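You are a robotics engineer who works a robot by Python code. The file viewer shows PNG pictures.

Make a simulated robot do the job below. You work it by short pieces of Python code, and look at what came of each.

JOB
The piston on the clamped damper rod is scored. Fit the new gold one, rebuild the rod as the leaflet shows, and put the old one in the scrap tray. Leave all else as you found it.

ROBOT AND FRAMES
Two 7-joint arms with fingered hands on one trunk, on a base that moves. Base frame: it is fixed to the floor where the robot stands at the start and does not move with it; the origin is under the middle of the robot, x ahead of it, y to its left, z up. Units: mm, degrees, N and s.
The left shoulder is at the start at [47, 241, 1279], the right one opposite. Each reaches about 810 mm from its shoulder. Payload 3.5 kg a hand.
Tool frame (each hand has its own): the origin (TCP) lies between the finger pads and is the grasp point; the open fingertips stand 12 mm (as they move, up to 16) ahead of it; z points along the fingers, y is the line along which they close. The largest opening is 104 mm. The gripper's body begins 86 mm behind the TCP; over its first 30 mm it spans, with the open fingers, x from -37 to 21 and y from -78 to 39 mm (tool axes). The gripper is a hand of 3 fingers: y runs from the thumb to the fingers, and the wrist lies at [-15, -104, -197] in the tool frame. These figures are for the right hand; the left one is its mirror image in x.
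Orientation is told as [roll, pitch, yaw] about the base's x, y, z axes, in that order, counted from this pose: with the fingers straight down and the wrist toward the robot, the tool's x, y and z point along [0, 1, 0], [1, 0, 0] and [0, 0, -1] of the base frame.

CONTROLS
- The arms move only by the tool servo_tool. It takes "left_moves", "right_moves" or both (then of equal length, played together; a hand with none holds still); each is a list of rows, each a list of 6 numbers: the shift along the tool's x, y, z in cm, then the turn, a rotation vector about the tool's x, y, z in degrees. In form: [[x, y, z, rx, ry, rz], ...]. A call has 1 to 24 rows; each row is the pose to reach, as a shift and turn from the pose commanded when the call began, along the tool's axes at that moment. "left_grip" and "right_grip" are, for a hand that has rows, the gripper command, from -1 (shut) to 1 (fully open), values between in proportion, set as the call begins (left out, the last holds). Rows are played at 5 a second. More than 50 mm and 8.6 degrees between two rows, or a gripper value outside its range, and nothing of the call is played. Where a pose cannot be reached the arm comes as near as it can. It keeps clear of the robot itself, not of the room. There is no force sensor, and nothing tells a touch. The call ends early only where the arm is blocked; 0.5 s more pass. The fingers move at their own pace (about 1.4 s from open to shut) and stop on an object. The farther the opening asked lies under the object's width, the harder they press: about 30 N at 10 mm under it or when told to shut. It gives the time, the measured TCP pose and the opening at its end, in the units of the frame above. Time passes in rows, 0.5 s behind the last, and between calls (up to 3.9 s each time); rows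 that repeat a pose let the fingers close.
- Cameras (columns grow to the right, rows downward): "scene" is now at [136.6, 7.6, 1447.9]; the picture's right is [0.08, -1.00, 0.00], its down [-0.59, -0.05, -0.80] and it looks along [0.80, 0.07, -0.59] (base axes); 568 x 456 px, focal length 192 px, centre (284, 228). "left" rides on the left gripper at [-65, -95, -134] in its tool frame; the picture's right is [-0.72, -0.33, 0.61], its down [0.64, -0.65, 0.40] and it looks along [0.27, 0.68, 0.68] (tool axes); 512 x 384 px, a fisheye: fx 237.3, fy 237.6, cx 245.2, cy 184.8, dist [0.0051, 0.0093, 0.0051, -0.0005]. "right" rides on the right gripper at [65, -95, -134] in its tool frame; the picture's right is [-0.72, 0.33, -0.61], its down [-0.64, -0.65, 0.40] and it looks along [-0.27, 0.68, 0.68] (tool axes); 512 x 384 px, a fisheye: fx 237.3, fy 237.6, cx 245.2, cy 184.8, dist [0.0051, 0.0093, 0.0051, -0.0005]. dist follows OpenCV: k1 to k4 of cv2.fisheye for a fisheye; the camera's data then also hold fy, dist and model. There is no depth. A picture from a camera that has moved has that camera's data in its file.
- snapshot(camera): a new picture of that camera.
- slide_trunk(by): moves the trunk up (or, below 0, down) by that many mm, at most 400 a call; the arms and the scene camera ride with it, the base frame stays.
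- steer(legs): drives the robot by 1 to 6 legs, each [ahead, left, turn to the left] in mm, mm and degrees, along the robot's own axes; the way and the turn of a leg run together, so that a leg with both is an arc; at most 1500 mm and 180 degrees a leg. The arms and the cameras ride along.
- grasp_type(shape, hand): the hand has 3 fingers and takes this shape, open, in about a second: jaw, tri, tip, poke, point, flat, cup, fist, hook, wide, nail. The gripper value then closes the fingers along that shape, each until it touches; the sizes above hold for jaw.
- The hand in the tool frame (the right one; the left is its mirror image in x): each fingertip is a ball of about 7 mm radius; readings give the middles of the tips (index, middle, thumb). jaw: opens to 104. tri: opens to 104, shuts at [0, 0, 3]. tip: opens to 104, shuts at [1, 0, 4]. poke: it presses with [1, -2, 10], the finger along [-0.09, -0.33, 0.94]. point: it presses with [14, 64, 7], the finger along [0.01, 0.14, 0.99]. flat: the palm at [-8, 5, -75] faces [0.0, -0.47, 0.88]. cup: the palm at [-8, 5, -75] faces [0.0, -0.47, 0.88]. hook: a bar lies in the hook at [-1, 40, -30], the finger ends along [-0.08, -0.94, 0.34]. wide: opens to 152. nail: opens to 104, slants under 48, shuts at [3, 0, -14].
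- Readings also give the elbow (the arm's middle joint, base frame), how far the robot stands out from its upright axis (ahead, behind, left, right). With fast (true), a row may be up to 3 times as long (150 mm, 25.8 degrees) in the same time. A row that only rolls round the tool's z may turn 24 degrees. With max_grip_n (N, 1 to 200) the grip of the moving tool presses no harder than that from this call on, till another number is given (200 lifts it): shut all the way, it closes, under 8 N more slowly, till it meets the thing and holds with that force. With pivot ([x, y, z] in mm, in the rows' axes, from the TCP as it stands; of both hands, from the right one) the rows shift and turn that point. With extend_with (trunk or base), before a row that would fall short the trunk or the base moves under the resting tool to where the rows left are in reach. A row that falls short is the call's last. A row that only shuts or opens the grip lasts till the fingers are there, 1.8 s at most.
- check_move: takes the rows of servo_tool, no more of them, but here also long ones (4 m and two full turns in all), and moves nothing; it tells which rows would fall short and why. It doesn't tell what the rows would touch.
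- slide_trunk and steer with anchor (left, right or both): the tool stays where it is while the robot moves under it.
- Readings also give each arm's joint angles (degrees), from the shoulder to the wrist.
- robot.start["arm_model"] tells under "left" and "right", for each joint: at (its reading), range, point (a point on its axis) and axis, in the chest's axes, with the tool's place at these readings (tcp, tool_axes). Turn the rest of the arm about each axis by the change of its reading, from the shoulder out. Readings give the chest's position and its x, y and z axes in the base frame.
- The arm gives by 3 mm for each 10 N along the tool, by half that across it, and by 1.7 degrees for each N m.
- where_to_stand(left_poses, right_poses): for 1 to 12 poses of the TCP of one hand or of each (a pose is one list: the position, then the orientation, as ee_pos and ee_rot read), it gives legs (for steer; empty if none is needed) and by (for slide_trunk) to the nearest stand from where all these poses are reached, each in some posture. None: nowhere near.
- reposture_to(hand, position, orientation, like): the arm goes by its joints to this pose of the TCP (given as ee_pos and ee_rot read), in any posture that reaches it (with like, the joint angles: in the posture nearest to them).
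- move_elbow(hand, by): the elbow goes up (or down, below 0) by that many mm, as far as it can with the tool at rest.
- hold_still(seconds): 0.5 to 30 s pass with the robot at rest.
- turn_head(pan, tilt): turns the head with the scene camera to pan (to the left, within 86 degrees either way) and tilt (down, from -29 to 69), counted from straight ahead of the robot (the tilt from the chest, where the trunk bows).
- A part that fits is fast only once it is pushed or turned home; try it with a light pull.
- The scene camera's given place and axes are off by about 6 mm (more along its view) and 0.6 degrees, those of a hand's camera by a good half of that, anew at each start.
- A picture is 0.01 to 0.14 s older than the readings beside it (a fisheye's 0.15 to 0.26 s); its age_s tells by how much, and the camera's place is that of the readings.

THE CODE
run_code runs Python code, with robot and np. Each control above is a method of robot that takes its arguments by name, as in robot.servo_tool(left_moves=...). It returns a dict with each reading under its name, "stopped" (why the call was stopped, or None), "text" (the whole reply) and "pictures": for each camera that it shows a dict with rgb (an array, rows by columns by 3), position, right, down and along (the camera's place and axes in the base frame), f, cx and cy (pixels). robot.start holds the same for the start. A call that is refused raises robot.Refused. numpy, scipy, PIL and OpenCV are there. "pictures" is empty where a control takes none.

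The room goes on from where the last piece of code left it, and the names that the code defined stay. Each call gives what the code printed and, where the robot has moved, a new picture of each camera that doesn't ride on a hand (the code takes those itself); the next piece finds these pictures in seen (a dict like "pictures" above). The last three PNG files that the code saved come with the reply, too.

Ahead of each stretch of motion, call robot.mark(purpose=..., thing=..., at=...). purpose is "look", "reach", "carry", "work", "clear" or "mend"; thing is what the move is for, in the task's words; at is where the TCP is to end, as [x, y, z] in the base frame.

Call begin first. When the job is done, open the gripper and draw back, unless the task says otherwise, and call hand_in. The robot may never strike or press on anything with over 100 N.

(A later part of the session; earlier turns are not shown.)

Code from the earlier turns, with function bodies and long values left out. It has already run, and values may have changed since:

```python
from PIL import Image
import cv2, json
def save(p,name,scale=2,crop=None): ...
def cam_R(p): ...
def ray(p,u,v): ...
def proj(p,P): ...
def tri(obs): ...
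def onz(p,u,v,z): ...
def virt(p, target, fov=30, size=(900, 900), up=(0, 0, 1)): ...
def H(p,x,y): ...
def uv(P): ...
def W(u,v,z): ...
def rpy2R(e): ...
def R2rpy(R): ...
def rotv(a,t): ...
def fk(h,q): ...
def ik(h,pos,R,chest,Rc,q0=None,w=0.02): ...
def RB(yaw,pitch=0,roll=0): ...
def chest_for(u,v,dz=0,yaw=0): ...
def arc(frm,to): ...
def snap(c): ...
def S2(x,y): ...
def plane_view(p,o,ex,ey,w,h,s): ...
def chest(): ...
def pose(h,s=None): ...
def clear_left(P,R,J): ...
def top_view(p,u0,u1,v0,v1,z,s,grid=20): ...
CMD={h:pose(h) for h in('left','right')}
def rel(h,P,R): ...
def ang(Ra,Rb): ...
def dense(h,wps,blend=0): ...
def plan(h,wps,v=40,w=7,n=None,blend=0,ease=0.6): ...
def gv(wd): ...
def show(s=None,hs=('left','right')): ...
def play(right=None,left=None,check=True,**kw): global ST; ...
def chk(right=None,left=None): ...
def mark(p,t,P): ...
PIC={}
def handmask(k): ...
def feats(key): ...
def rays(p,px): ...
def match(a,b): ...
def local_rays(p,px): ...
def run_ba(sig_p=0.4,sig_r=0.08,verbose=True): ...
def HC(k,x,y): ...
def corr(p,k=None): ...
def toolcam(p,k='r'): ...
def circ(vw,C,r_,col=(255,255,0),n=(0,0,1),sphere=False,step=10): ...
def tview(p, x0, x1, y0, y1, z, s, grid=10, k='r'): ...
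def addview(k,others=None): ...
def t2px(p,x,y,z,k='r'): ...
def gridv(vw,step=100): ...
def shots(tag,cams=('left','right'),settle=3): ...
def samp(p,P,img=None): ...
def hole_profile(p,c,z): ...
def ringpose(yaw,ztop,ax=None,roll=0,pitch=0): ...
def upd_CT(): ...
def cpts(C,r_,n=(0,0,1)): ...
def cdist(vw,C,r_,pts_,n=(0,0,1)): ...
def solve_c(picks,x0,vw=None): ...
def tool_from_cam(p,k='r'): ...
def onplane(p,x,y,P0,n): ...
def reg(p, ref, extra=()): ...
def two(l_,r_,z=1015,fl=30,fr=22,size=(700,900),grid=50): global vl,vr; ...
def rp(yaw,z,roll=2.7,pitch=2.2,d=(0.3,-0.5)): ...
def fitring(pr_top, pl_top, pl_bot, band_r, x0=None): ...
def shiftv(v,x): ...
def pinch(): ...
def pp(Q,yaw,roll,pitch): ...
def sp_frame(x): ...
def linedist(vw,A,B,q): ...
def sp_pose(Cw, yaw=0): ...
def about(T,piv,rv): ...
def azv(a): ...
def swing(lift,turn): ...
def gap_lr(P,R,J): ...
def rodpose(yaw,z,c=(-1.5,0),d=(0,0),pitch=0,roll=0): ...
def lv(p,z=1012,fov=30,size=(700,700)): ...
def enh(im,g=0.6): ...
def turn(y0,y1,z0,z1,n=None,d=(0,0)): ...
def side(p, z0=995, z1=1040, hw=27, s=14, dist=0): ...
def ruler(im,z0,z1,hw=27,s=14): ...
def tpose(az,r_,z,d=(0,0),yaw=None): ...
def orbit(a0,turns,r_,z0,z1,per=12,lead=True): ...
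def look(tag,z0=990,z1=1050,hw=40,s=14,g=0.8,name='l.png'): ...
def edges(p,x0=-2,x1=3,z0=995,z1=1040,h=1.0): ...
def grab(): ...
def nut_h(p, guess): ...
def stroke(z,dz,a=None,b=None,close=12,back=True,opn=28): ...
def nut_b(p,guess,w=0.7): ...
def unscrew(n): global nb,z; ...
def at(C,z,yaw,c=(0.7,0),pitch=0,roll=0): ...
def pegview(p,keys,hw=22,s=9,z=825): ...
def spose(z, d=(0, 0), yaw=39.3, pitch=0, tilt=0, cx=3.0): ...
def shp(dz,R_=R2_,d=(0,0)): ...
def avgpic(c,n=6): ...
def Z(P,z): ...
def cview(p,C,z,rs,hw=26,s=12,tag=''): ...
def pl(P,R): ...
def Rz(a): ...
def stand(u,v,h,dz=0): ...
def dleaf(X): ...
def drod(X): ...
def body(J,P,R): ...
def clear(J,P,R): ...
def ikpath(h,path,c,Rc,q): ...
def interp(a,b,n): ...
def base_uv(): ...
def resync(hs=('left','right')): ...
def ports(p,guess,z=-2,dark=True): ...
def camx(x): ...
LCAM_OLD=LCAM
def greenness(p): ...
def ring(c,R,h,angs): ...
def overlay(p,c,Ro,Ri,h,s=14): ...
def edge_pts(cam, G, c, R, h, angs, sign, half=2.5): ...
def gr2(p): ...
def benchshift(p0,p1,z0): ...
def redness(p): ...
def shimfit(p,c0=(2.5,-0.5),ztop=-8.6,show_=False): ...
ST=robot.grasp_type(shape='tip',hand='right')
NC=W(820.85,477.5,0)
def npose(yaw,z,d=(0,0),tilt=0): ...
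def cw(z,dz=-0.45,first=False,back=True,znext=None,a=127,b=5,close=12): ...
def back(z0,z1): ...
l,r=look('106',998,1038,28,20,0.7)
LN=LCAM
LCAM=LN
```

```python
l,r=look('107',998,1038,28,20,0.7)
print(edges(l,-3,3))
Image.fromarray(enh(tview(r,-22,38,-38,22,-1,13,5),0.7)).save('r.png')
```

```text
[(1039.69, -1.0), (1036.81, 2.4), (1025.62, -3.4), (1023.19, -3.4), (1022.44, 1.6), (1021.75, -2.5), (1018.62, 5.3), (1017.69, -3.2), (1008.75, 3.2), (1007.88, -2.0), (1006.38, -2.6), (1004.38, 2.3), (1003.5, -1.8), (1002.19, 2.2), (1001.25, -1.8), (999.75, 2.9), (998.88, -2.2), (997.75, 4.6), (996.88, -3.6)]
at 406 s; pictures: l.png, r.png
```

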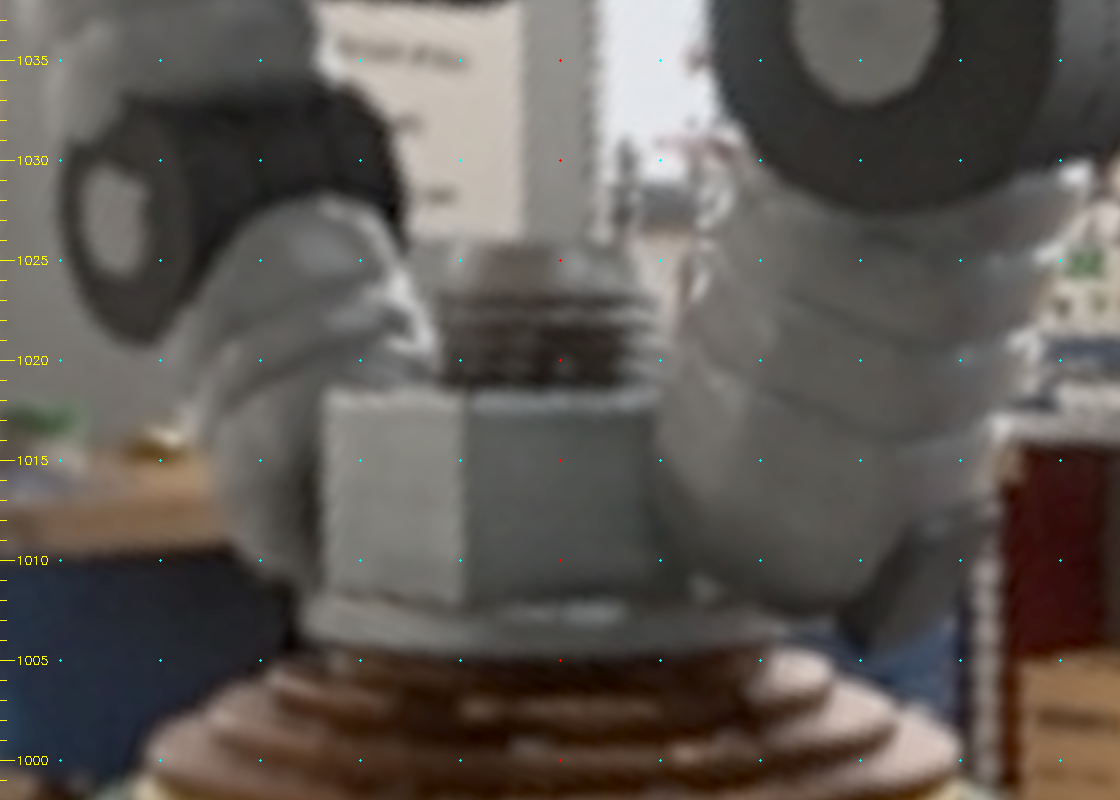

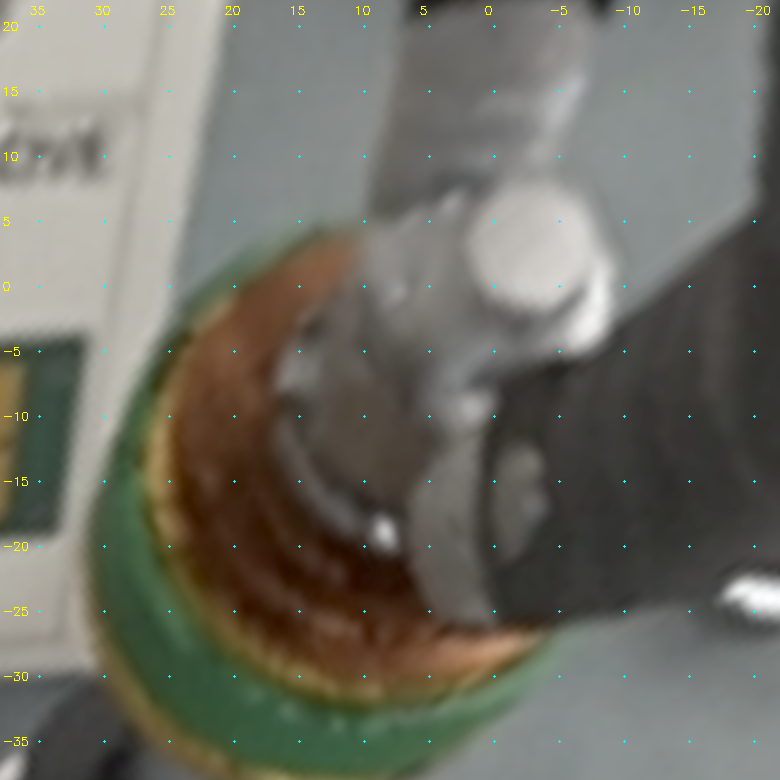

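```python
play(right=[CMD['right']]+turn(-8,136,1017.8,1018.1,9),right_grip=gv(28))
print(np.round(ST['right_joint angles']),ST['stopped'],uv(pose('right')[0]-CMD['right'][0]))
play(right=[CMD['right']]*3+turn(136,-8,1018.1,1017.6,11)+[npose(-8,1017.6)],right_grip=gv(10),max_grip_n=16)
show(hs=['right']); print(ST['right_fingertips'])
```

```text
[ 80.   4. -75.  51. 108. -92. -90.] None [ 0.3 -0.2 -0.6]
right uvz [ 822.4  475.5 1017.9] rpy [-0.2 -0.1 -8. ] err [ 1.7 -2.1  0.3] 0.2deg w 12.8 q [76, 12, -83, 102, 36, -99, 91]
t 413.8 stopped None chest [ 374.3  471.7 1283.1]
[[0.5, 13.8, 3.6], [-8.5, -2.7, -56.2], [-2.5, -15.9, 2.2]]
at 414 s; pictures: scene
```

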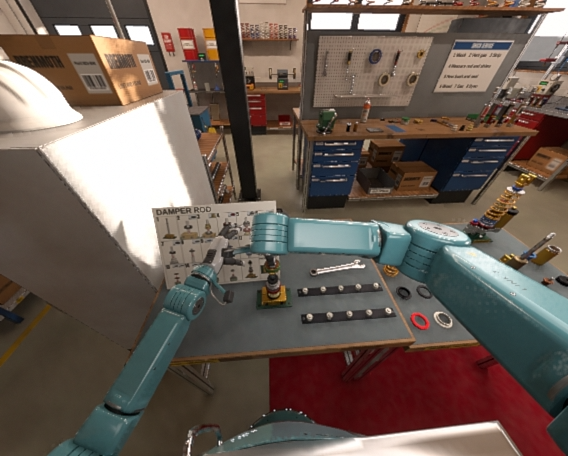

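```python
l,r=look('108',998,1038,28,20,0.7)
print(edges(l,-3,3))
Image.fromarray(enh(tview(r,-22,38,-38,22,-1,13,5),0.7)).save('r.png')
```

```text
[(1035.88, 3.0), (1028.31, -1.2), (1025.62, -3.7), (1023.25, -3.4), (1022.5, 1.4), (1021.81, -2.4), (1018.56, 5.2), (1017.69, -2.6), (1009.81, -1.1), (1008.75, 3.3), (1007.88, -1.2), (1006.38, -3.6), (1004.31, 2.6), (1003.44, -1.9), (1002.12, 2.3), (1001.19, -2.1), (999.75, 2.6), (998.81, -2.1), (997.69, 4.4), (996.81, -3.5)]
at 414 s; pictures: l.png, r.png
```

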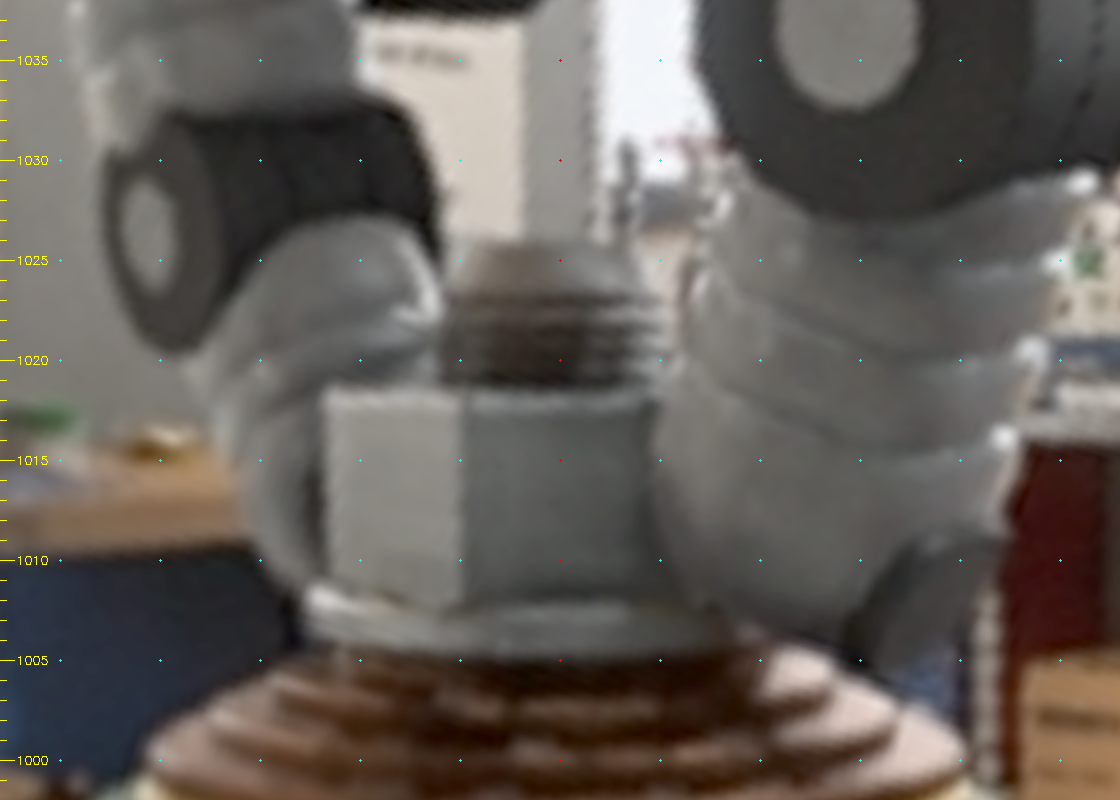

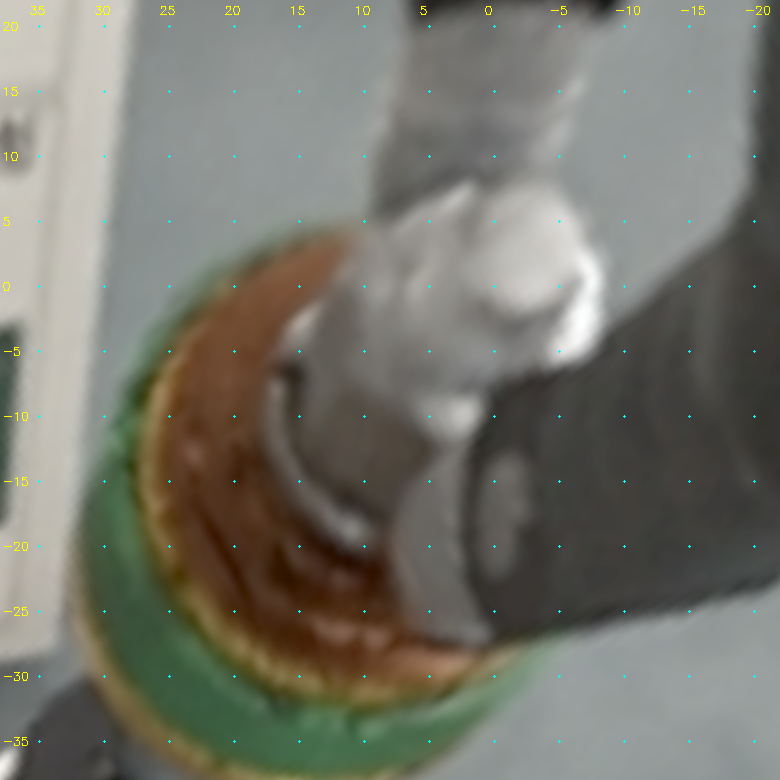

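```python
LN=LCAM; LCAM=LCAM_OLD
keys=[k for k in PIC if k.endswith('l') and k[:-1].isdigit() and 3<=int(k[:-1])<=55 and 'st' in PIC[k]]
tiles=[]
for k in keys:
    p=PIC[k]; st=p['st']; e=edges(p,-3,3)
    top=[x for x in e if 1017<x[0]<1024 and x[1]>3]; wb=[x for x in e if 1005.5<x[0]<1007.6 and x[1]<-2]; th=[x for x in e if 1022.9<x[0]<1023.6 and x[1]<-2]
    print(k,st['clock'],st['right_shape'],st['right_gripper_width'],uv(np.array(st['right_ee_pos'])).round(0),round(st['right_ee_rot'][2]+30.2),'top',top,'wash',wb,'thr',th)
    im=enh(side(p,1002,1030,17,6),0.7).copy(); cv2.putText(im,k,(3,14),0,0.5,(255,255,0),1); tiles.append(im)
LCAM=LN
while len(tiles)%7: tiles.append(np.zeros_like(tiles[0]))
Image.fromarray(np.vstack([np.hstack(tiles[i:i+7]) for i in range(0,len(tiles),7)])).save('o.png')
```

```text
3l 7.4 jaw 49.4 [936. 207. 889.] 14 top [(1018.25, 8.6)] wash [(1006.19, -3.2)] thr [(1023.31, -6.5)]
14l 23.9 nail 12.6 [ 823.  362. 1033.] 2 top [(1018.19, 9.9)] wash [(1007.5, -4.2), (1006.06, -3.2)] thr [(1023.25, -3.5)]
15l 25.2 nail 12.6 [ 828.  369. 1018.] 3 top [] wash [(1007.56, -3.7), (1006.06, -3.2)] thr []
16l 26.9 nail 12.7 [ 827.  366. 1005.] 3 top [] wash [(1007.5, -3.6), (1006.0, -3.1)] thr []
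17l 27.9 nail 12.7 [ 829.  366. 1015.] 3 top [] wash [(1006.06, -3.1)] thr []
18l 29.0 nail 12.7 [ 830.  367. 1015.] 3 top [] wash [(1006.06, -2.8)] thr []
19l 30.0 nail 11.4 [ 832.  366. 1014.] 3 top [] wash [(1006.06, -3.0)] thr []
20l 31.1 nail 9.1 [ 831.  368. 1030.] 3 top [(1018.06, 9.6)] wash [(1007.44, -3.8), (1005.94, -2.9)] thr [(1023.12, -6.2)]
21l 31.1 nail 9.1 [ 831.  368. 1030.] 3 top [(1018.06, 9.4)] wash [(1007.44, -3.7), (1005.94, -2.8)] thr [(1023.12, -6.0)]
38l 68.6 jaw 35.4 [ 821.  480. 1029.] 33 top [(1018.25, 10.2)] wash [(1007.56, -3.6), (1006.12, -3.4)] thr [(1023.31, -6.0)]
39l 71.5 jaw 7.7 [ 817.  482. 1026.] 34 top [] wash [(1006.56, -5.5)] thr []
40l 72.9 jaw 7.1 [ 814.  481. 1024.] 64 top [] wash [(1006.44, -4.0)] thr []
41l 74.4 jaw 35.2 [ 819.  479. 1026.] 34 top [(1017.69, 9.7)] wash [(1007.12, -5.0), (1005.69, -2.9)] thr []
42l 76.5 jaw 8.5 [ 819.  483. 1018.] 34 top [(1017.5, 8.1)] wash [(1006.94, -4.7)] thr []
43l 78.1 jaw 0.1 [ 816.  489. 1017.] 59 top [] wash [] thr []
44l 84.8 jaw 31.8 [ 821.  480. 1046.] 34 top [(1017.94, 7.3)] wash [(1007.44, -4.4), (1005.94, -2.7)] thr [(1023.0, -5.3)]
45l 87.9 tip 30.3 [ 821.  477. 1016.] 15 top [(1017.88, 6.1)] wash [(1007.44, -2.5), (1005.94, -2.6)] thr [(1022.94, -4.4)]
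46l 91.7 tip 0.0 [ 822.  479. 1019.] 135 top [] wash [] thr []
47l 94.1 tip 33.2 [ 823.  477. 1017.] 15 top [(1018.25, 7.9)] wash [(1006.19, -3.2)] thr [(1022.94, -4.8)]
48l 94.1 tip 33.2 [ 823.  477. 1017.] 15 top [(1018.25, 7.3)] wash [(1006.19, -3.0)] thr [(1022.94, -4.4)]
49l 95.5 tip 95.4 [ 852.  484. 1017.] 12 top [(1018.31, 7.0)] wash [(1006.19, -3.3)] thr [(1023.0, -3.1)]
50l 101.8 tip 72.4 [ 848.  484. 1019.] 12 top [(1018.25, 7.3)] wash [(1006.19, -3.2)] thr [(1022.94, -3.7)]
51l 104.8 tip 79.9 [ 851.  485. 1019.] 12 top [(1018.19, 7.8)] wash [(1007.44, -4.2), (1006.0, -2.5)] thr []
52l 124.5 tip 30.3 [ 822.  477. 1019.] 18 top [(1019.0, 4.9)] wash [(1007.0, -2.6)] thr [(1023.0, -4.7)]
53l 131.8 tip 28.5 [ 821.  477. 1018.] 10 top [(1019.5, 4.3)] wash [(1007.19, -2.7)] thr [(1023.0, -4.5)]
54l 148.9 tip 28.1 [ 822.  476. 1020.] 8 top [(1020.69, 3.9)] wash [(1007.12, -3.3)] thr [(1023.0, -4.7)]
55l 182.7 tip 28.8 [ 821.  477. 1024.] 5 top [] wash [(1007.12, -3.4)] thr [(1023.06, -3.8)]
at 414 s; pictures: o.png
```

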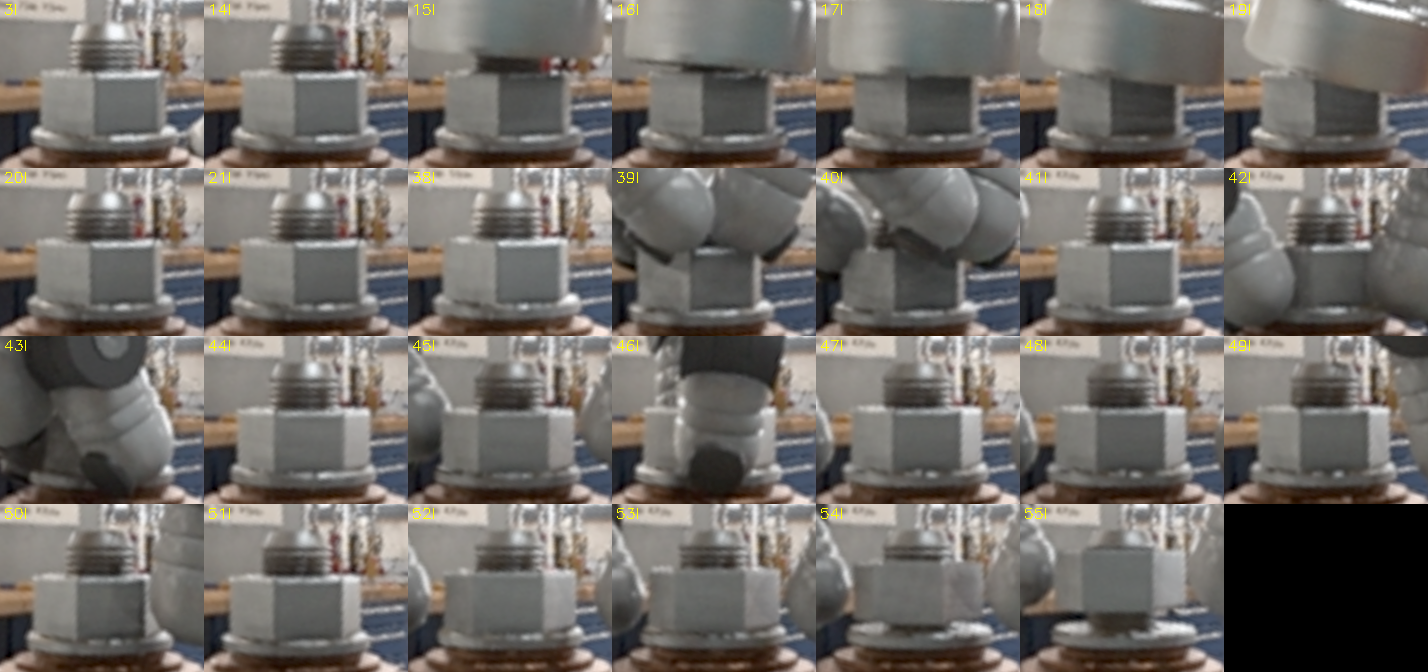

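```python
play(right=[CMD['right']]+turn(-8,137,1017.6,1018.5,9),right_grip=gv(28))
play(right=[CMD['right']]*3+turn(137,65,1018.5,1018.3,7)+[npose(65,1018.3)],right_grip=gv(6),max_grip_n=26)
show(hs=['right']); print(ST['right_fingertips'])
```

```text
right uvz [ 825.3  475.9 1018.1] rpy [-0.4 -0.6 64.5] err [ 4.6 -1.5 -0.2] 0.9deg w 8.6 q [82, 27, -86, 97, 74, -52, 7]
t 420.4 stopped None chest [ 374.9  474.3 1284.2]
[[0.5, 9.8, 3.4], [-7.8, -1.5, -58.5], [-4.0, -9.6, 1.6]]
at 420 s; pictures: scene
```

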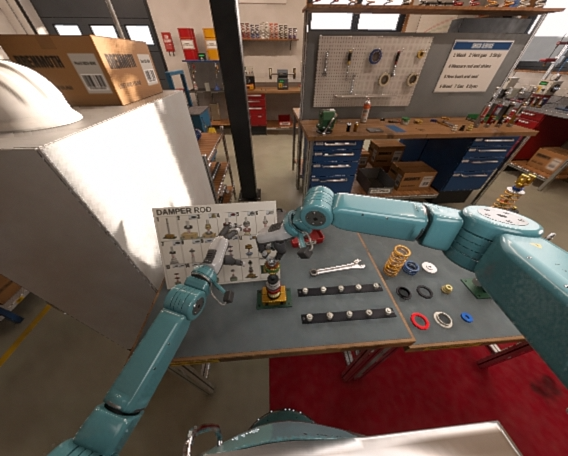

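```python
l,r=look('109',998,1038,28,20,0.7)
print(edges(l,-3,3))
Image.fromarray(enh(tview(r,-22,38,-38,22,-1,13,5),0.7)).save('r.png')
```

```text
[(1038.38, 1.6), (1036.19, -1.1), (1026.12, 1.4), (1023.5, -6.7), (1022.75, 2.6), (1022.06, -4.2), (1021.44, 1.0), (1020.94, -1.6), (1020.31, 1.5), (1019.75, -1.9), (1018.94, 4.9), (1017.88, -1.7), (1008.88, 3.5), (1008.06, -2.6), (1006.56, -3.6), (1004.5, 3.4), (1003.62, -2.6), (1002.31, 3.1), (1001.38, -2.5), (999.88, 3.5), (999.0, -2.8), (997.94, 6.6), (997.0, -5.5), (995.38, 2.6)]
at 420 s; pictures: l.png, r.png
```

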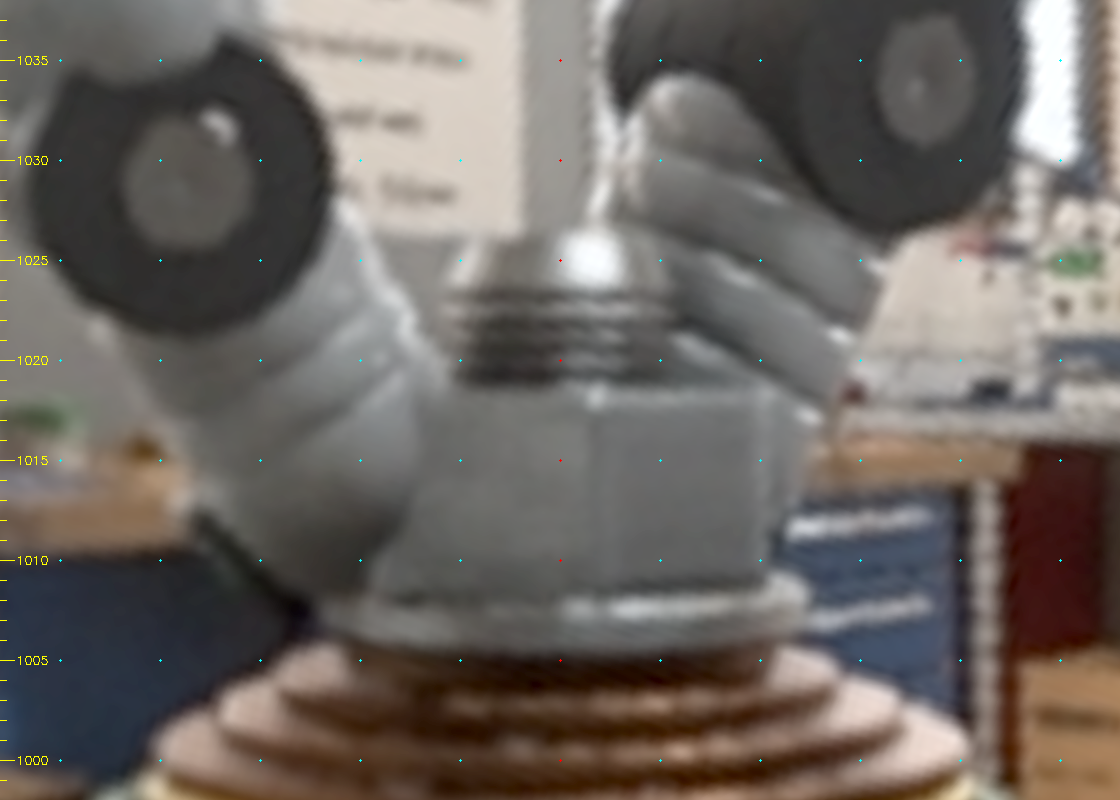

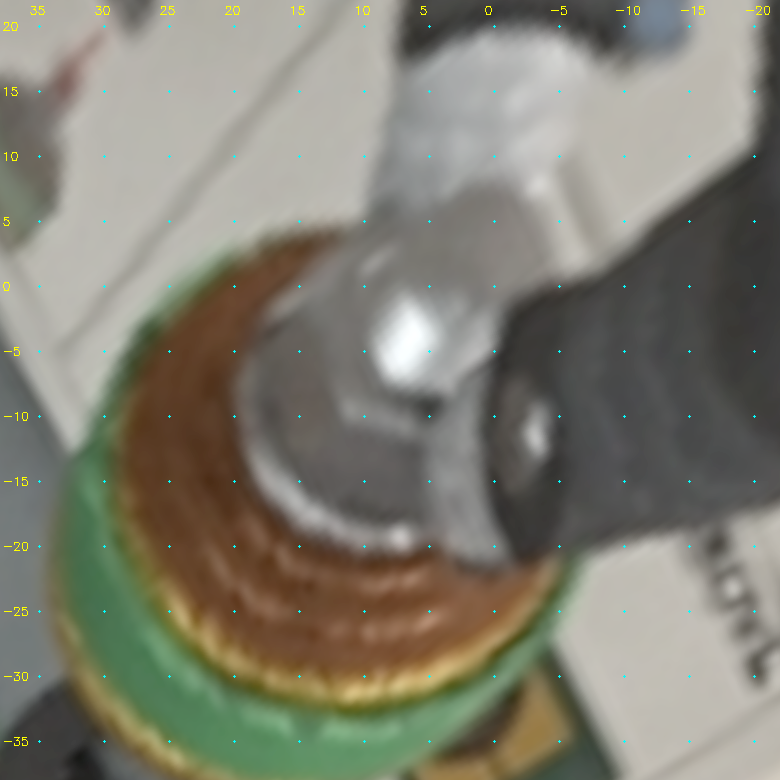

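```python
def npose(yaw,z,d=(0,0),tilt=0,cx=None):
    R=RB(yaw); return (NC+W(d[0],d[1],z)-R@np.array([CX if cx is None else cx,0.1,0]),R)
CX=-0.6
play(right=[CMD['right']]+turn(65,109,1018.3,1018.2,4),right_grip=gv(28))
rows=[CMD['right']]*3
for k,y in enumerate((104,96,87,78,69,60,51,45)): rows.append(npose(y,1018.2-0.03*k,cx=-0.6-min(k,3)*0.35))
play(right=rows+[rows[-1]],right_grip=gv(8),max_grip_n=22)
show(hs=['right']); print(ST['right_fingertips'])
```

```text
right uvz [ 820.8  478.7 1019.2] rpy [ 0.1 -0.4 44.8] err [1.2 0.1 1.2] 0.5deg w 13.6 q [83, 26, -89, 104, 56, -58, 40]
t 426.8 stopped None chest [ 374.   473.8 1282.8]
[[5.7, 11.4, 3.3], [-8.9, -1.8, -57.8], [-5.8, -13.6, 1.8]]
at 427 s; pictures: scene
```

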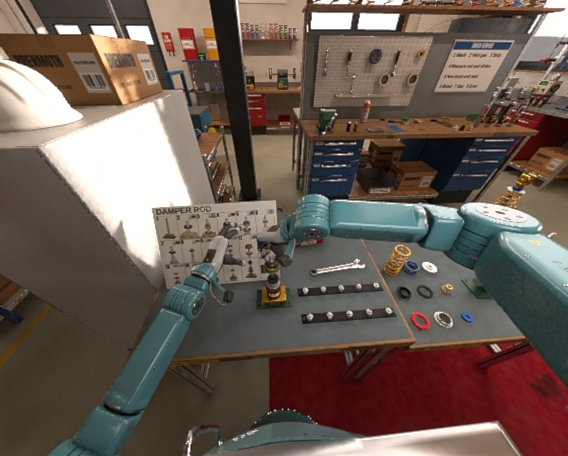

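```python
l,r=look('110',998,1038,28,20,0.7)
print(edges(l,-3,3))
Image.fromarray(enh(tview(r,-22,38,-38,22,-1,13,5),0.7)).save('r.png')
```

```text
[(1038.25, 1.5), (1028.25, -1.5), (1025.69, 1.0), (1023.25, -6.0), (1022.44, 2.3), (1021.75, -3.8), (1019.44, -1.7), (1018.5, 10.8), (1017.5, -8.6), (1009.56, -1.3), (1008.62, 5.1), (1007.75, -3.7), (1006.25, -3.5), (1004.25, 3.6), (1003.31, -2.8), (1001.88, 3.5), (1001.06, -2.5), (999.56, 3.2), (998.69, -2.5), (997.56, 6.0), (996.69, -5.1), (995.31, 1.2)]
at 427 s; pictures: l.png, r.png
```

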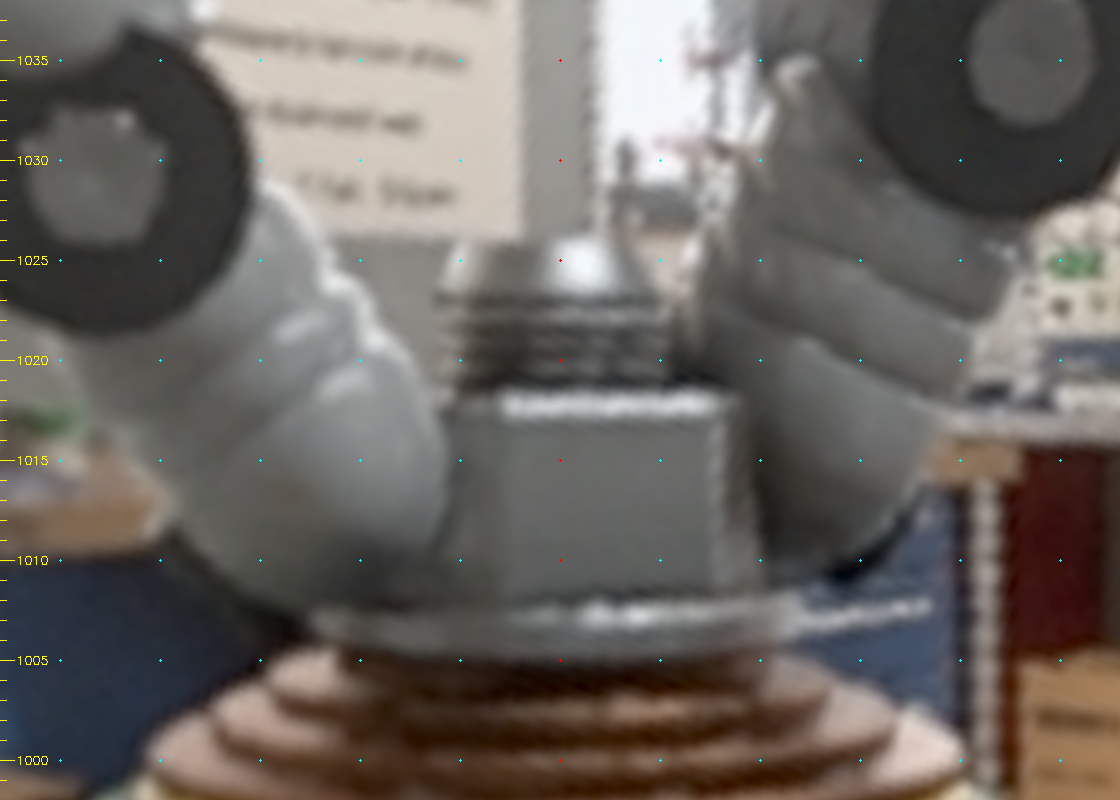

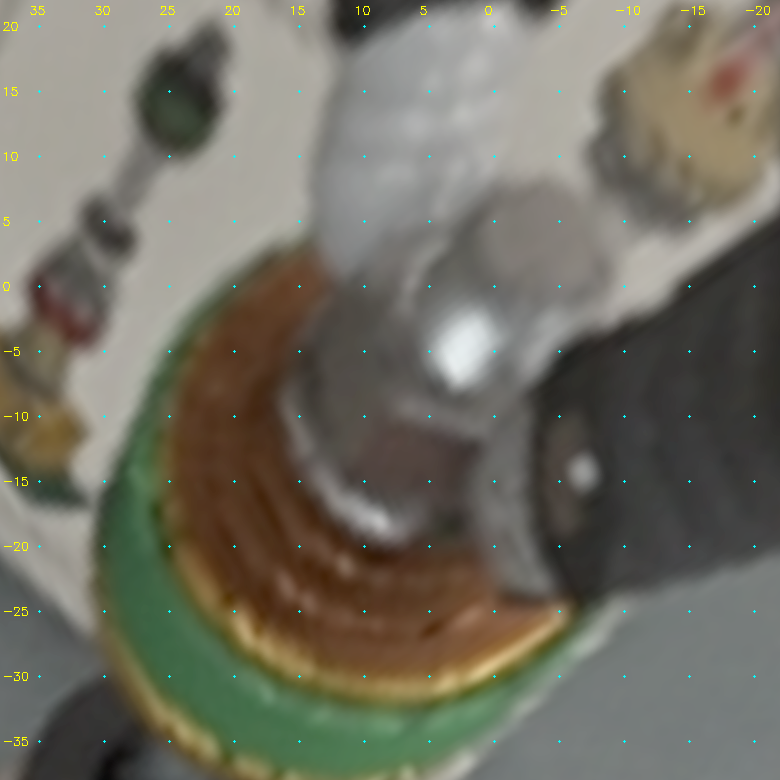

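```python
rows=[npose(y,1018.0-0.02*k,cx=-1.65) for k,y in enumerate((40,33,25,17,9,1,-6,-9))]
play(right=rows+[rows[-1]])
show(hs=['right']); print(ST['right_fingertips'])
```

```text
right uvz [ 825.5  468.8 1017.4] rpy [ -0.4  -0.5 -10. ] err [  4.5 -10.4  -0.5] 1.2deg w 10.1 q [80, 12, -87, 102, 39, -98, 95]
t 429.1 stopped None chest [ 373.4  472.1 1283.8]
[[0.5, 6.2, 1.8], [-9.0, -3.3, -57.8], [-6.7, -3.4, -1.5]]
at 429 s; pictures: scene
```

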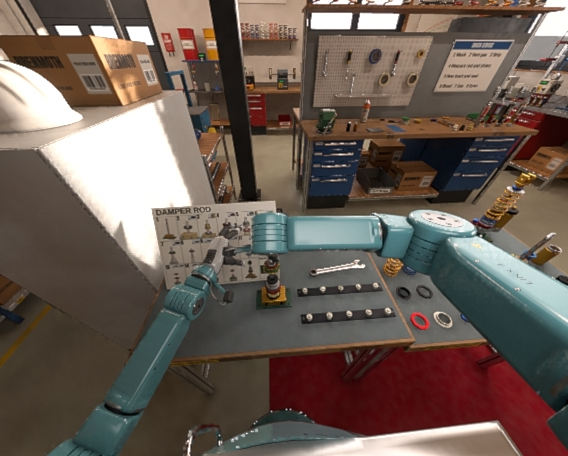

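```python
l,r=look('111',998,1038,28,20,0.7)
print(edges(l,-3,3))
Image.fromarray(enh(tview(r,-22,38,-38,22,-1,13,5),0.7)).save('r.png')
```

```text
[(1037.75, -3.0), (1036.69, 1.7), (1034.88, 5.7), (1030.19, -1.7), (1028.94, -1.2), (1026.38, 1.3), (1025.38, -1.4), (1023.38, -3.0), (1021.94, -1.7), (1018.56, 6.2), (1017.56, -2.8), (1009.5, -1.2), (1008.5, 4.7), (1007.62, -3.8), (1006.12, -3.3), (1004.06, 3.7), (1003.19, -3.1), (1001.81, 3.3), (1000.88, -2.8), (999.44, 2.6), (998.5, -1.9), (997.31, 5.7), (996.44, -4.6)]
at 429 s; pictures: l.png, r.png
```

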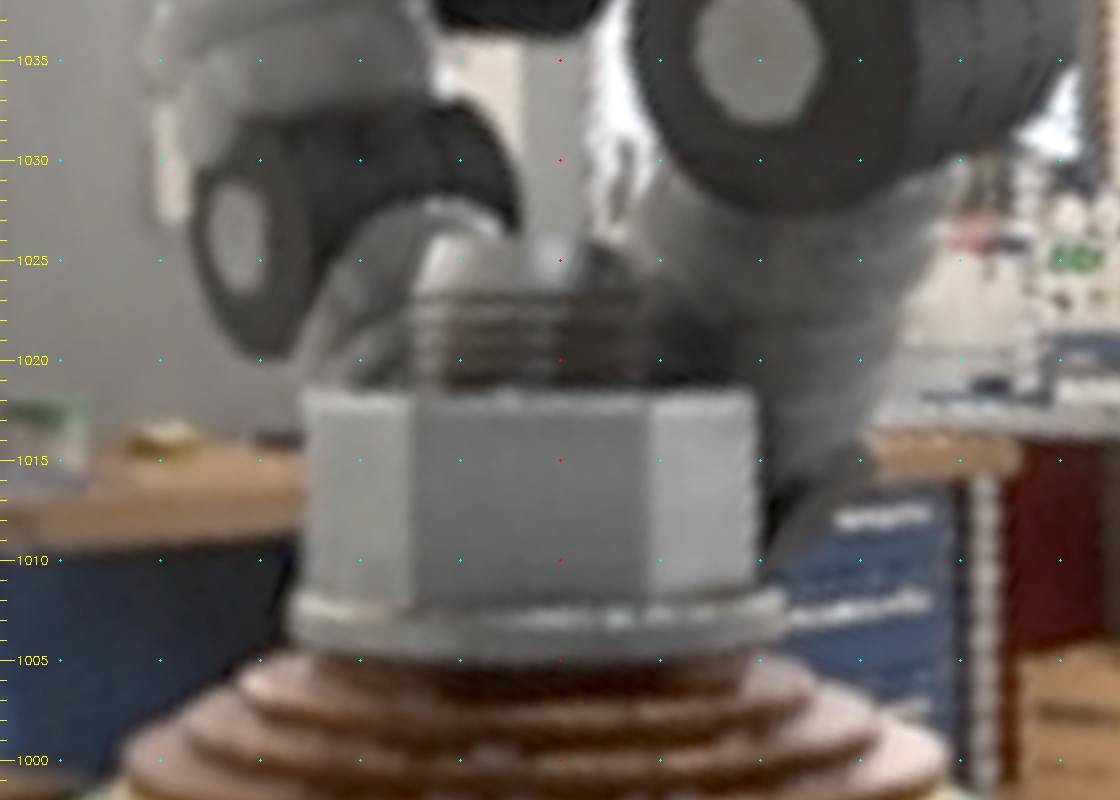

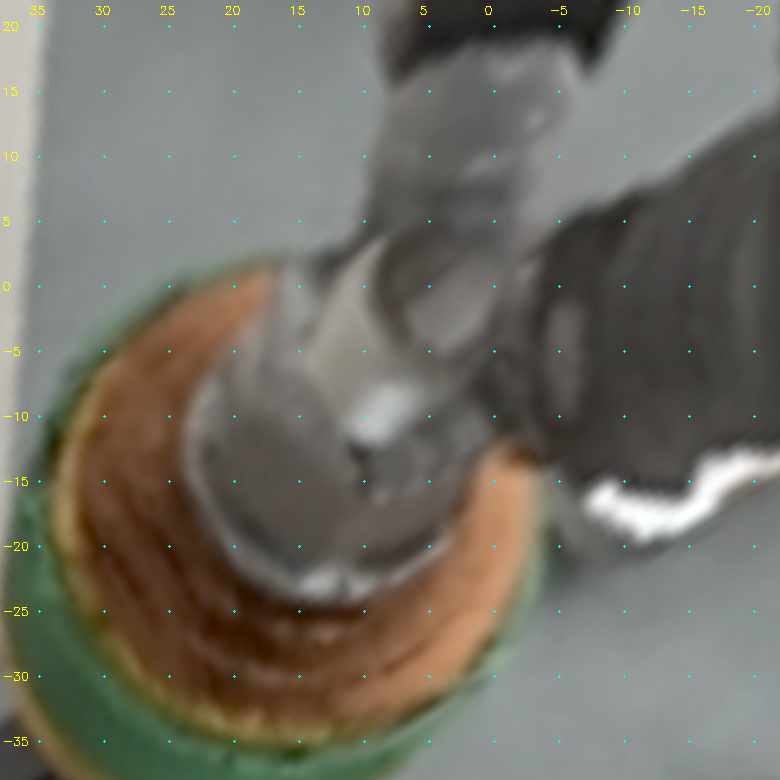

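```python
Pc,Rn=CMD['right']
mark('clear','nut',Z(Pc,1065))
play(right=[CMD['right']]*3+[(Z(Pc,z),Rn) for z in(1021,1030,1044,1057,1064,1065)],right_grip=gv(45))
show(); print(ST['right_fingertips'])
```

```text
left uvz [905.1 573.5 996.1] rpy [-31.7 -49.1   2.9] err [-1.  -0.8  1.1] 0.1deg w 103.7 q [10, 14, -20, 102, 13, -11, 23]
right uvz [ 821.8  479.6 1064.6] rpy [ 0.  -0.3 -9.2] err [ 0.8  0.4 -0.4] 0.4deg w 46.0 q [83, 11, -82, 103, 43, -102, 93]
t 432.0 stopped None chest [ 375.4  472.4 1284.4]
[[0.1, 29.5, 4.3], [-9.1, -4.5, -47.2], [-0.1, -31.1, 2.5]]
at 432 s; pictures: scene
```

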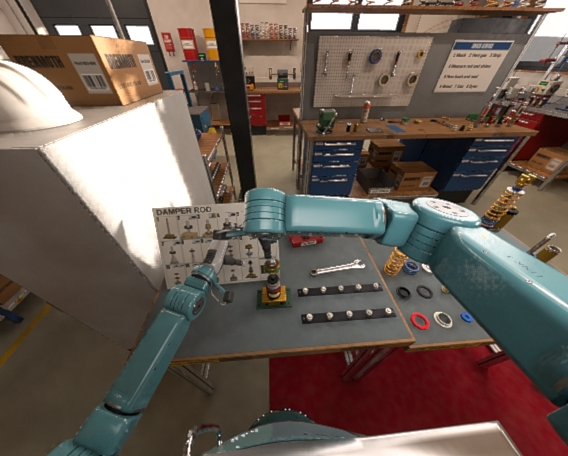

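```python
la=avgpic('left',6); PIC['112l']=la
print(edges(la,-3,3))
a=ruler(enh(side(la,962,1032,30,11),0.7),962,1032,30,11)
LN=LCAM; LCAM=LCAM_OLD
print(edges(PIC['3l'],-3,3)); print(edges(PIC['38l'],-3,3))
b=ruler(enh(side(PIC['3l'],962,1032,30,11),0.7),962,1032,30,11); LCAM=LN
Image.fromarray(np.hstack([b,a])).save('l.png')
v=virt(reg(la,LCAM),W(965,560,925),75,(1300,1100)); Image.fromarray(enh(v['rgb'],0.8)).save('leaf.png')
```

```text
[(1038.5, 1.4), (1030.38, -1.0), (1028.25, -1.2), (1023.31, -5.9), (1022.56, 2.8), (1021.88, -4.2), (1020.75, -1.3), (1019.5, -1.7), (1018.5, 5.0), (1017.5, -2.9), (1009.75, -1.0), (1008.69, 4.4), (1007.81, -3.6), (1006.31, -3.3), (1004.44, 2.7), (1003.56, -2.1), (1002.31, 3.2), (1001.38, -2.5), (999.94, 3.1), (999.06, -2.9), (997.94, 5.8), (997.06, -4.5), (995.38, 2.4)]
[(1030.62, -1.4), (1029.38, -1.2), (1025.69, 2.0), (1023.31, -6.5), (1022.5, 2.7), (1021.88, -4.1), (1020.75, -1.9), (1020.12, 1.7), (1019.5, -2.2), (1018.25, 8.6), (1017.38, -6.7), (1008.44, 4.0), (1007.62, -4.1), (1006.19, -3.2), (1004.25, 2.9), (1003.38, -2.4), (1002.19, 3.3), (1001.19, -3.3), (999.88, 3.3), (998.94, -2.8), (997.81, 2.9), (996.88, -2.3), (995.31, 2.4)]
[(1030.75, -1.5), (1028.81, -2.0), (1023.31, -6.0), (1022.56, 2.4), (1021.88, -3.6), (1020.75, -1.4), (1020.12, 1.0), (1019.5, -1.7), (1018.25, 10.2), (1017.38, -7.8), (1009.31, -1.1), (1008.44, 4.2), (1007.56, -3.6), (1006.12, -3.4), (1004.19, 2.8), (1003.31, -2.3), (1002.06, 3.8), (1001.12, -3.5), (999.69, 4.4), (998.81, -3.4), (997.69, 3.0), (996.88, -2.4), (995.31, 2.1)]
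at 432 s; pictures: l.png, leaf.png
```

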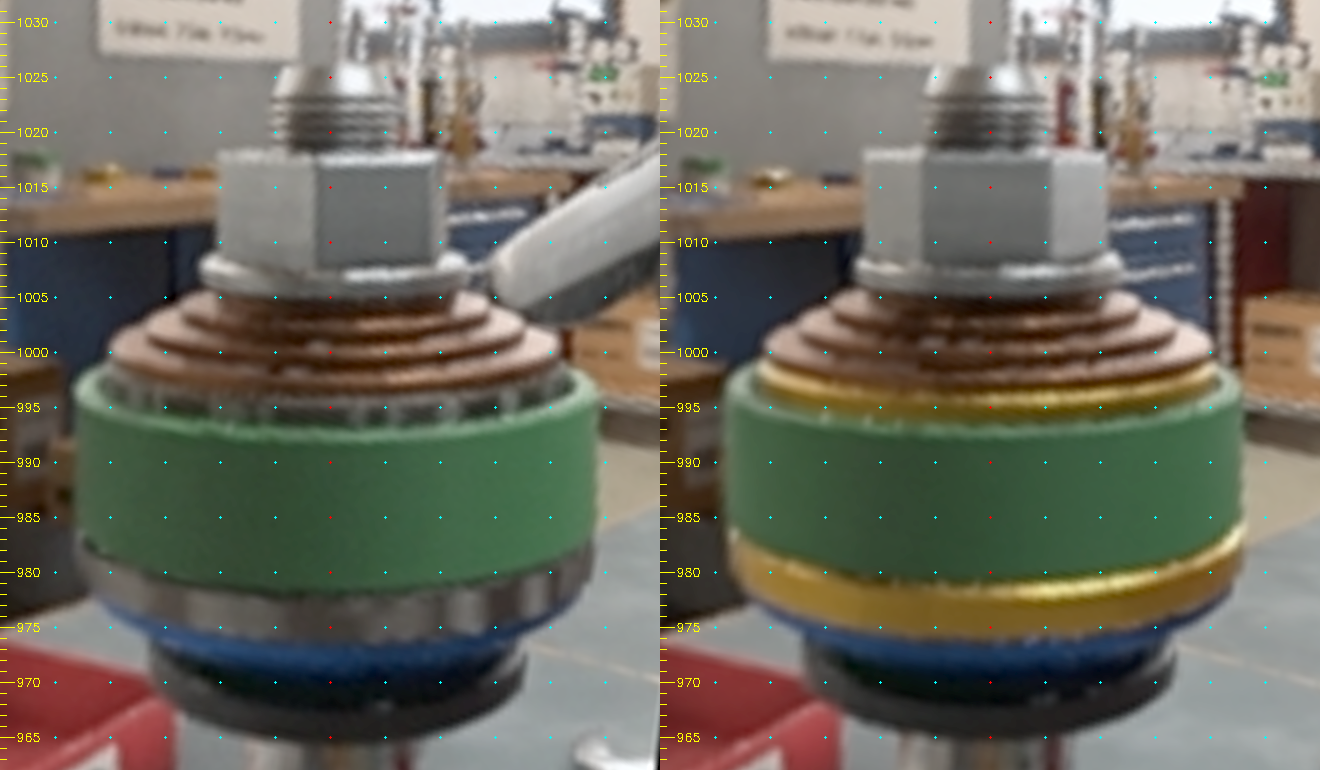

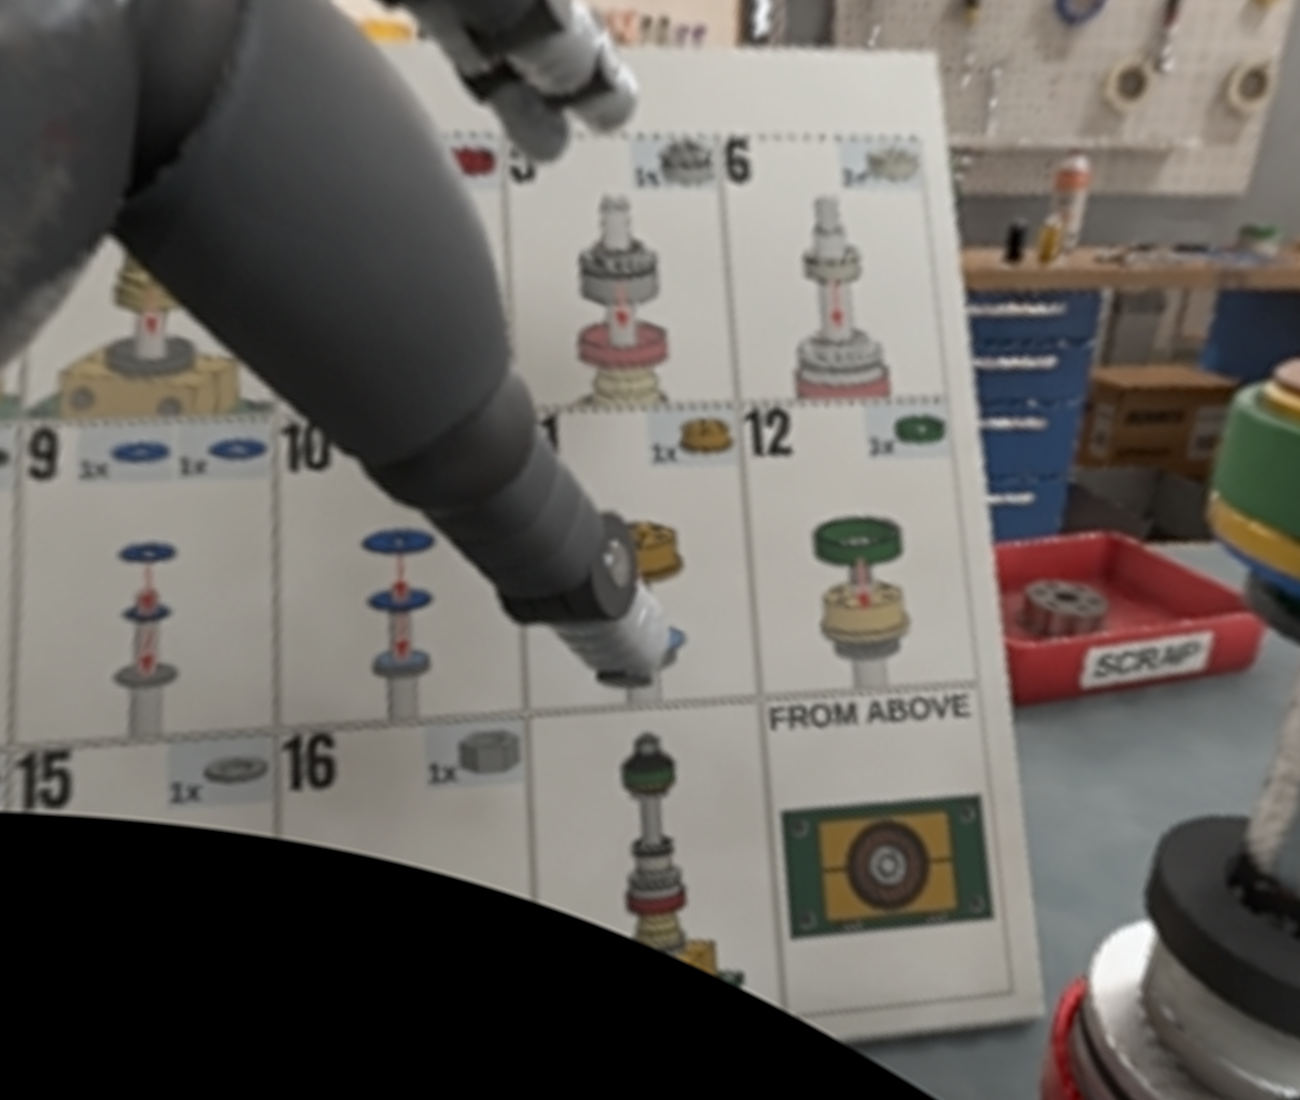

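```python
Pl,Rl=CMD['left']; Pc,Rn=CMD['right']
TRr=(W(715,260,1085),RB(15)); TLl=(W(750,660,1030),Rl)
mark('clear','damper rod',TRr[0])
pr=plan('right',[TRr],n=10,ease=0.9); pl_=plan('left',[TLl],n=10,ease=0.9)
chk(right=pr,left=pl_)
play(right=pr,left=pl_,right_grip=1.0,max_grip_n=200); show()
```

```text
right hand would fall short: row 9, 10 (row 9: joint 4 at its end (1 is at the shoulder); short by 19.0 mm and 2.0 degrees; the last pose is in reach with the trunk moved by 50.0 mm; with extend_with the robot looks for a place from which the rows are in reach)
left fingertips at the last pose, as now bent (base frame): [[1010.0, 170.0, 1075.0], [1024.0, 179.0, 1070.0], [946.0, 209.0, 985.0]]
right fingertips at the last pose, as now bent (base frame): [[778.0, -143.0, 1081.0], [743.0, -142.0, 1132.0], [719.0, -126.0, 1082.0]]
left uvz [ 755.  656. 1030.] rpy [-31.7 -49.1   3. ] err [ 5. -4.  0.] 0.1deg w 103.7 q [-23, 30, -4, 133, 17, -9, 27]
right uvz [ 729.2  283.6 1083.1] rpy [ 0.1 -0.1 12.1] err [14.2 23.6 -1.9] 2.9deg w 97.9 q [81, 63, -76, 144, 54, -82, 69]
t 434.3 stopped None chest [ 374.   473.9 1281.9]
at 434 s; pictures: scene
```

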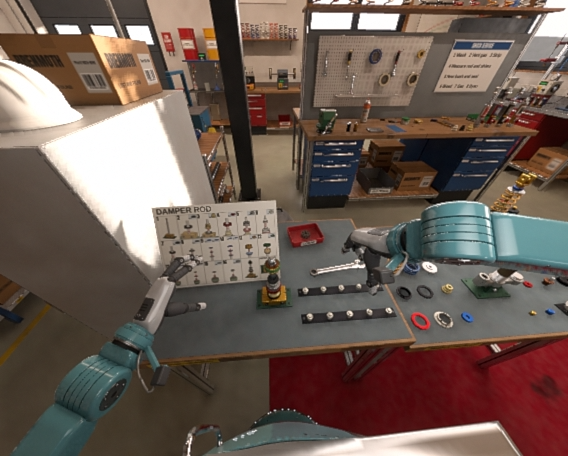

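```python
s=avgpic('scene',4); l,r=shots('113',settle=0)
a=top_view(corr(PIC['2s'],'s'),640,1240,-420,900,803,1.0,0); b=top_view(corr(s,'s'),640,1240,-420,900,803,1.0,0)
Image.fromarray(np.vstack([a,b])).save('cmp.png')
v=virt(corr(l),W(950,650,900),70,(1300,1000)); Image.fromarray(enh(v['rgb'],0.8)).save('leaf.png')
v=virt(corr(r),W(830,440,890),70,(1000,1000)); Image.fromarray(enh(v['rgb'],0.8)).save('r.png')
```

```text
at 434 s; pictures: cmp.png, leaf.png, r.png
```

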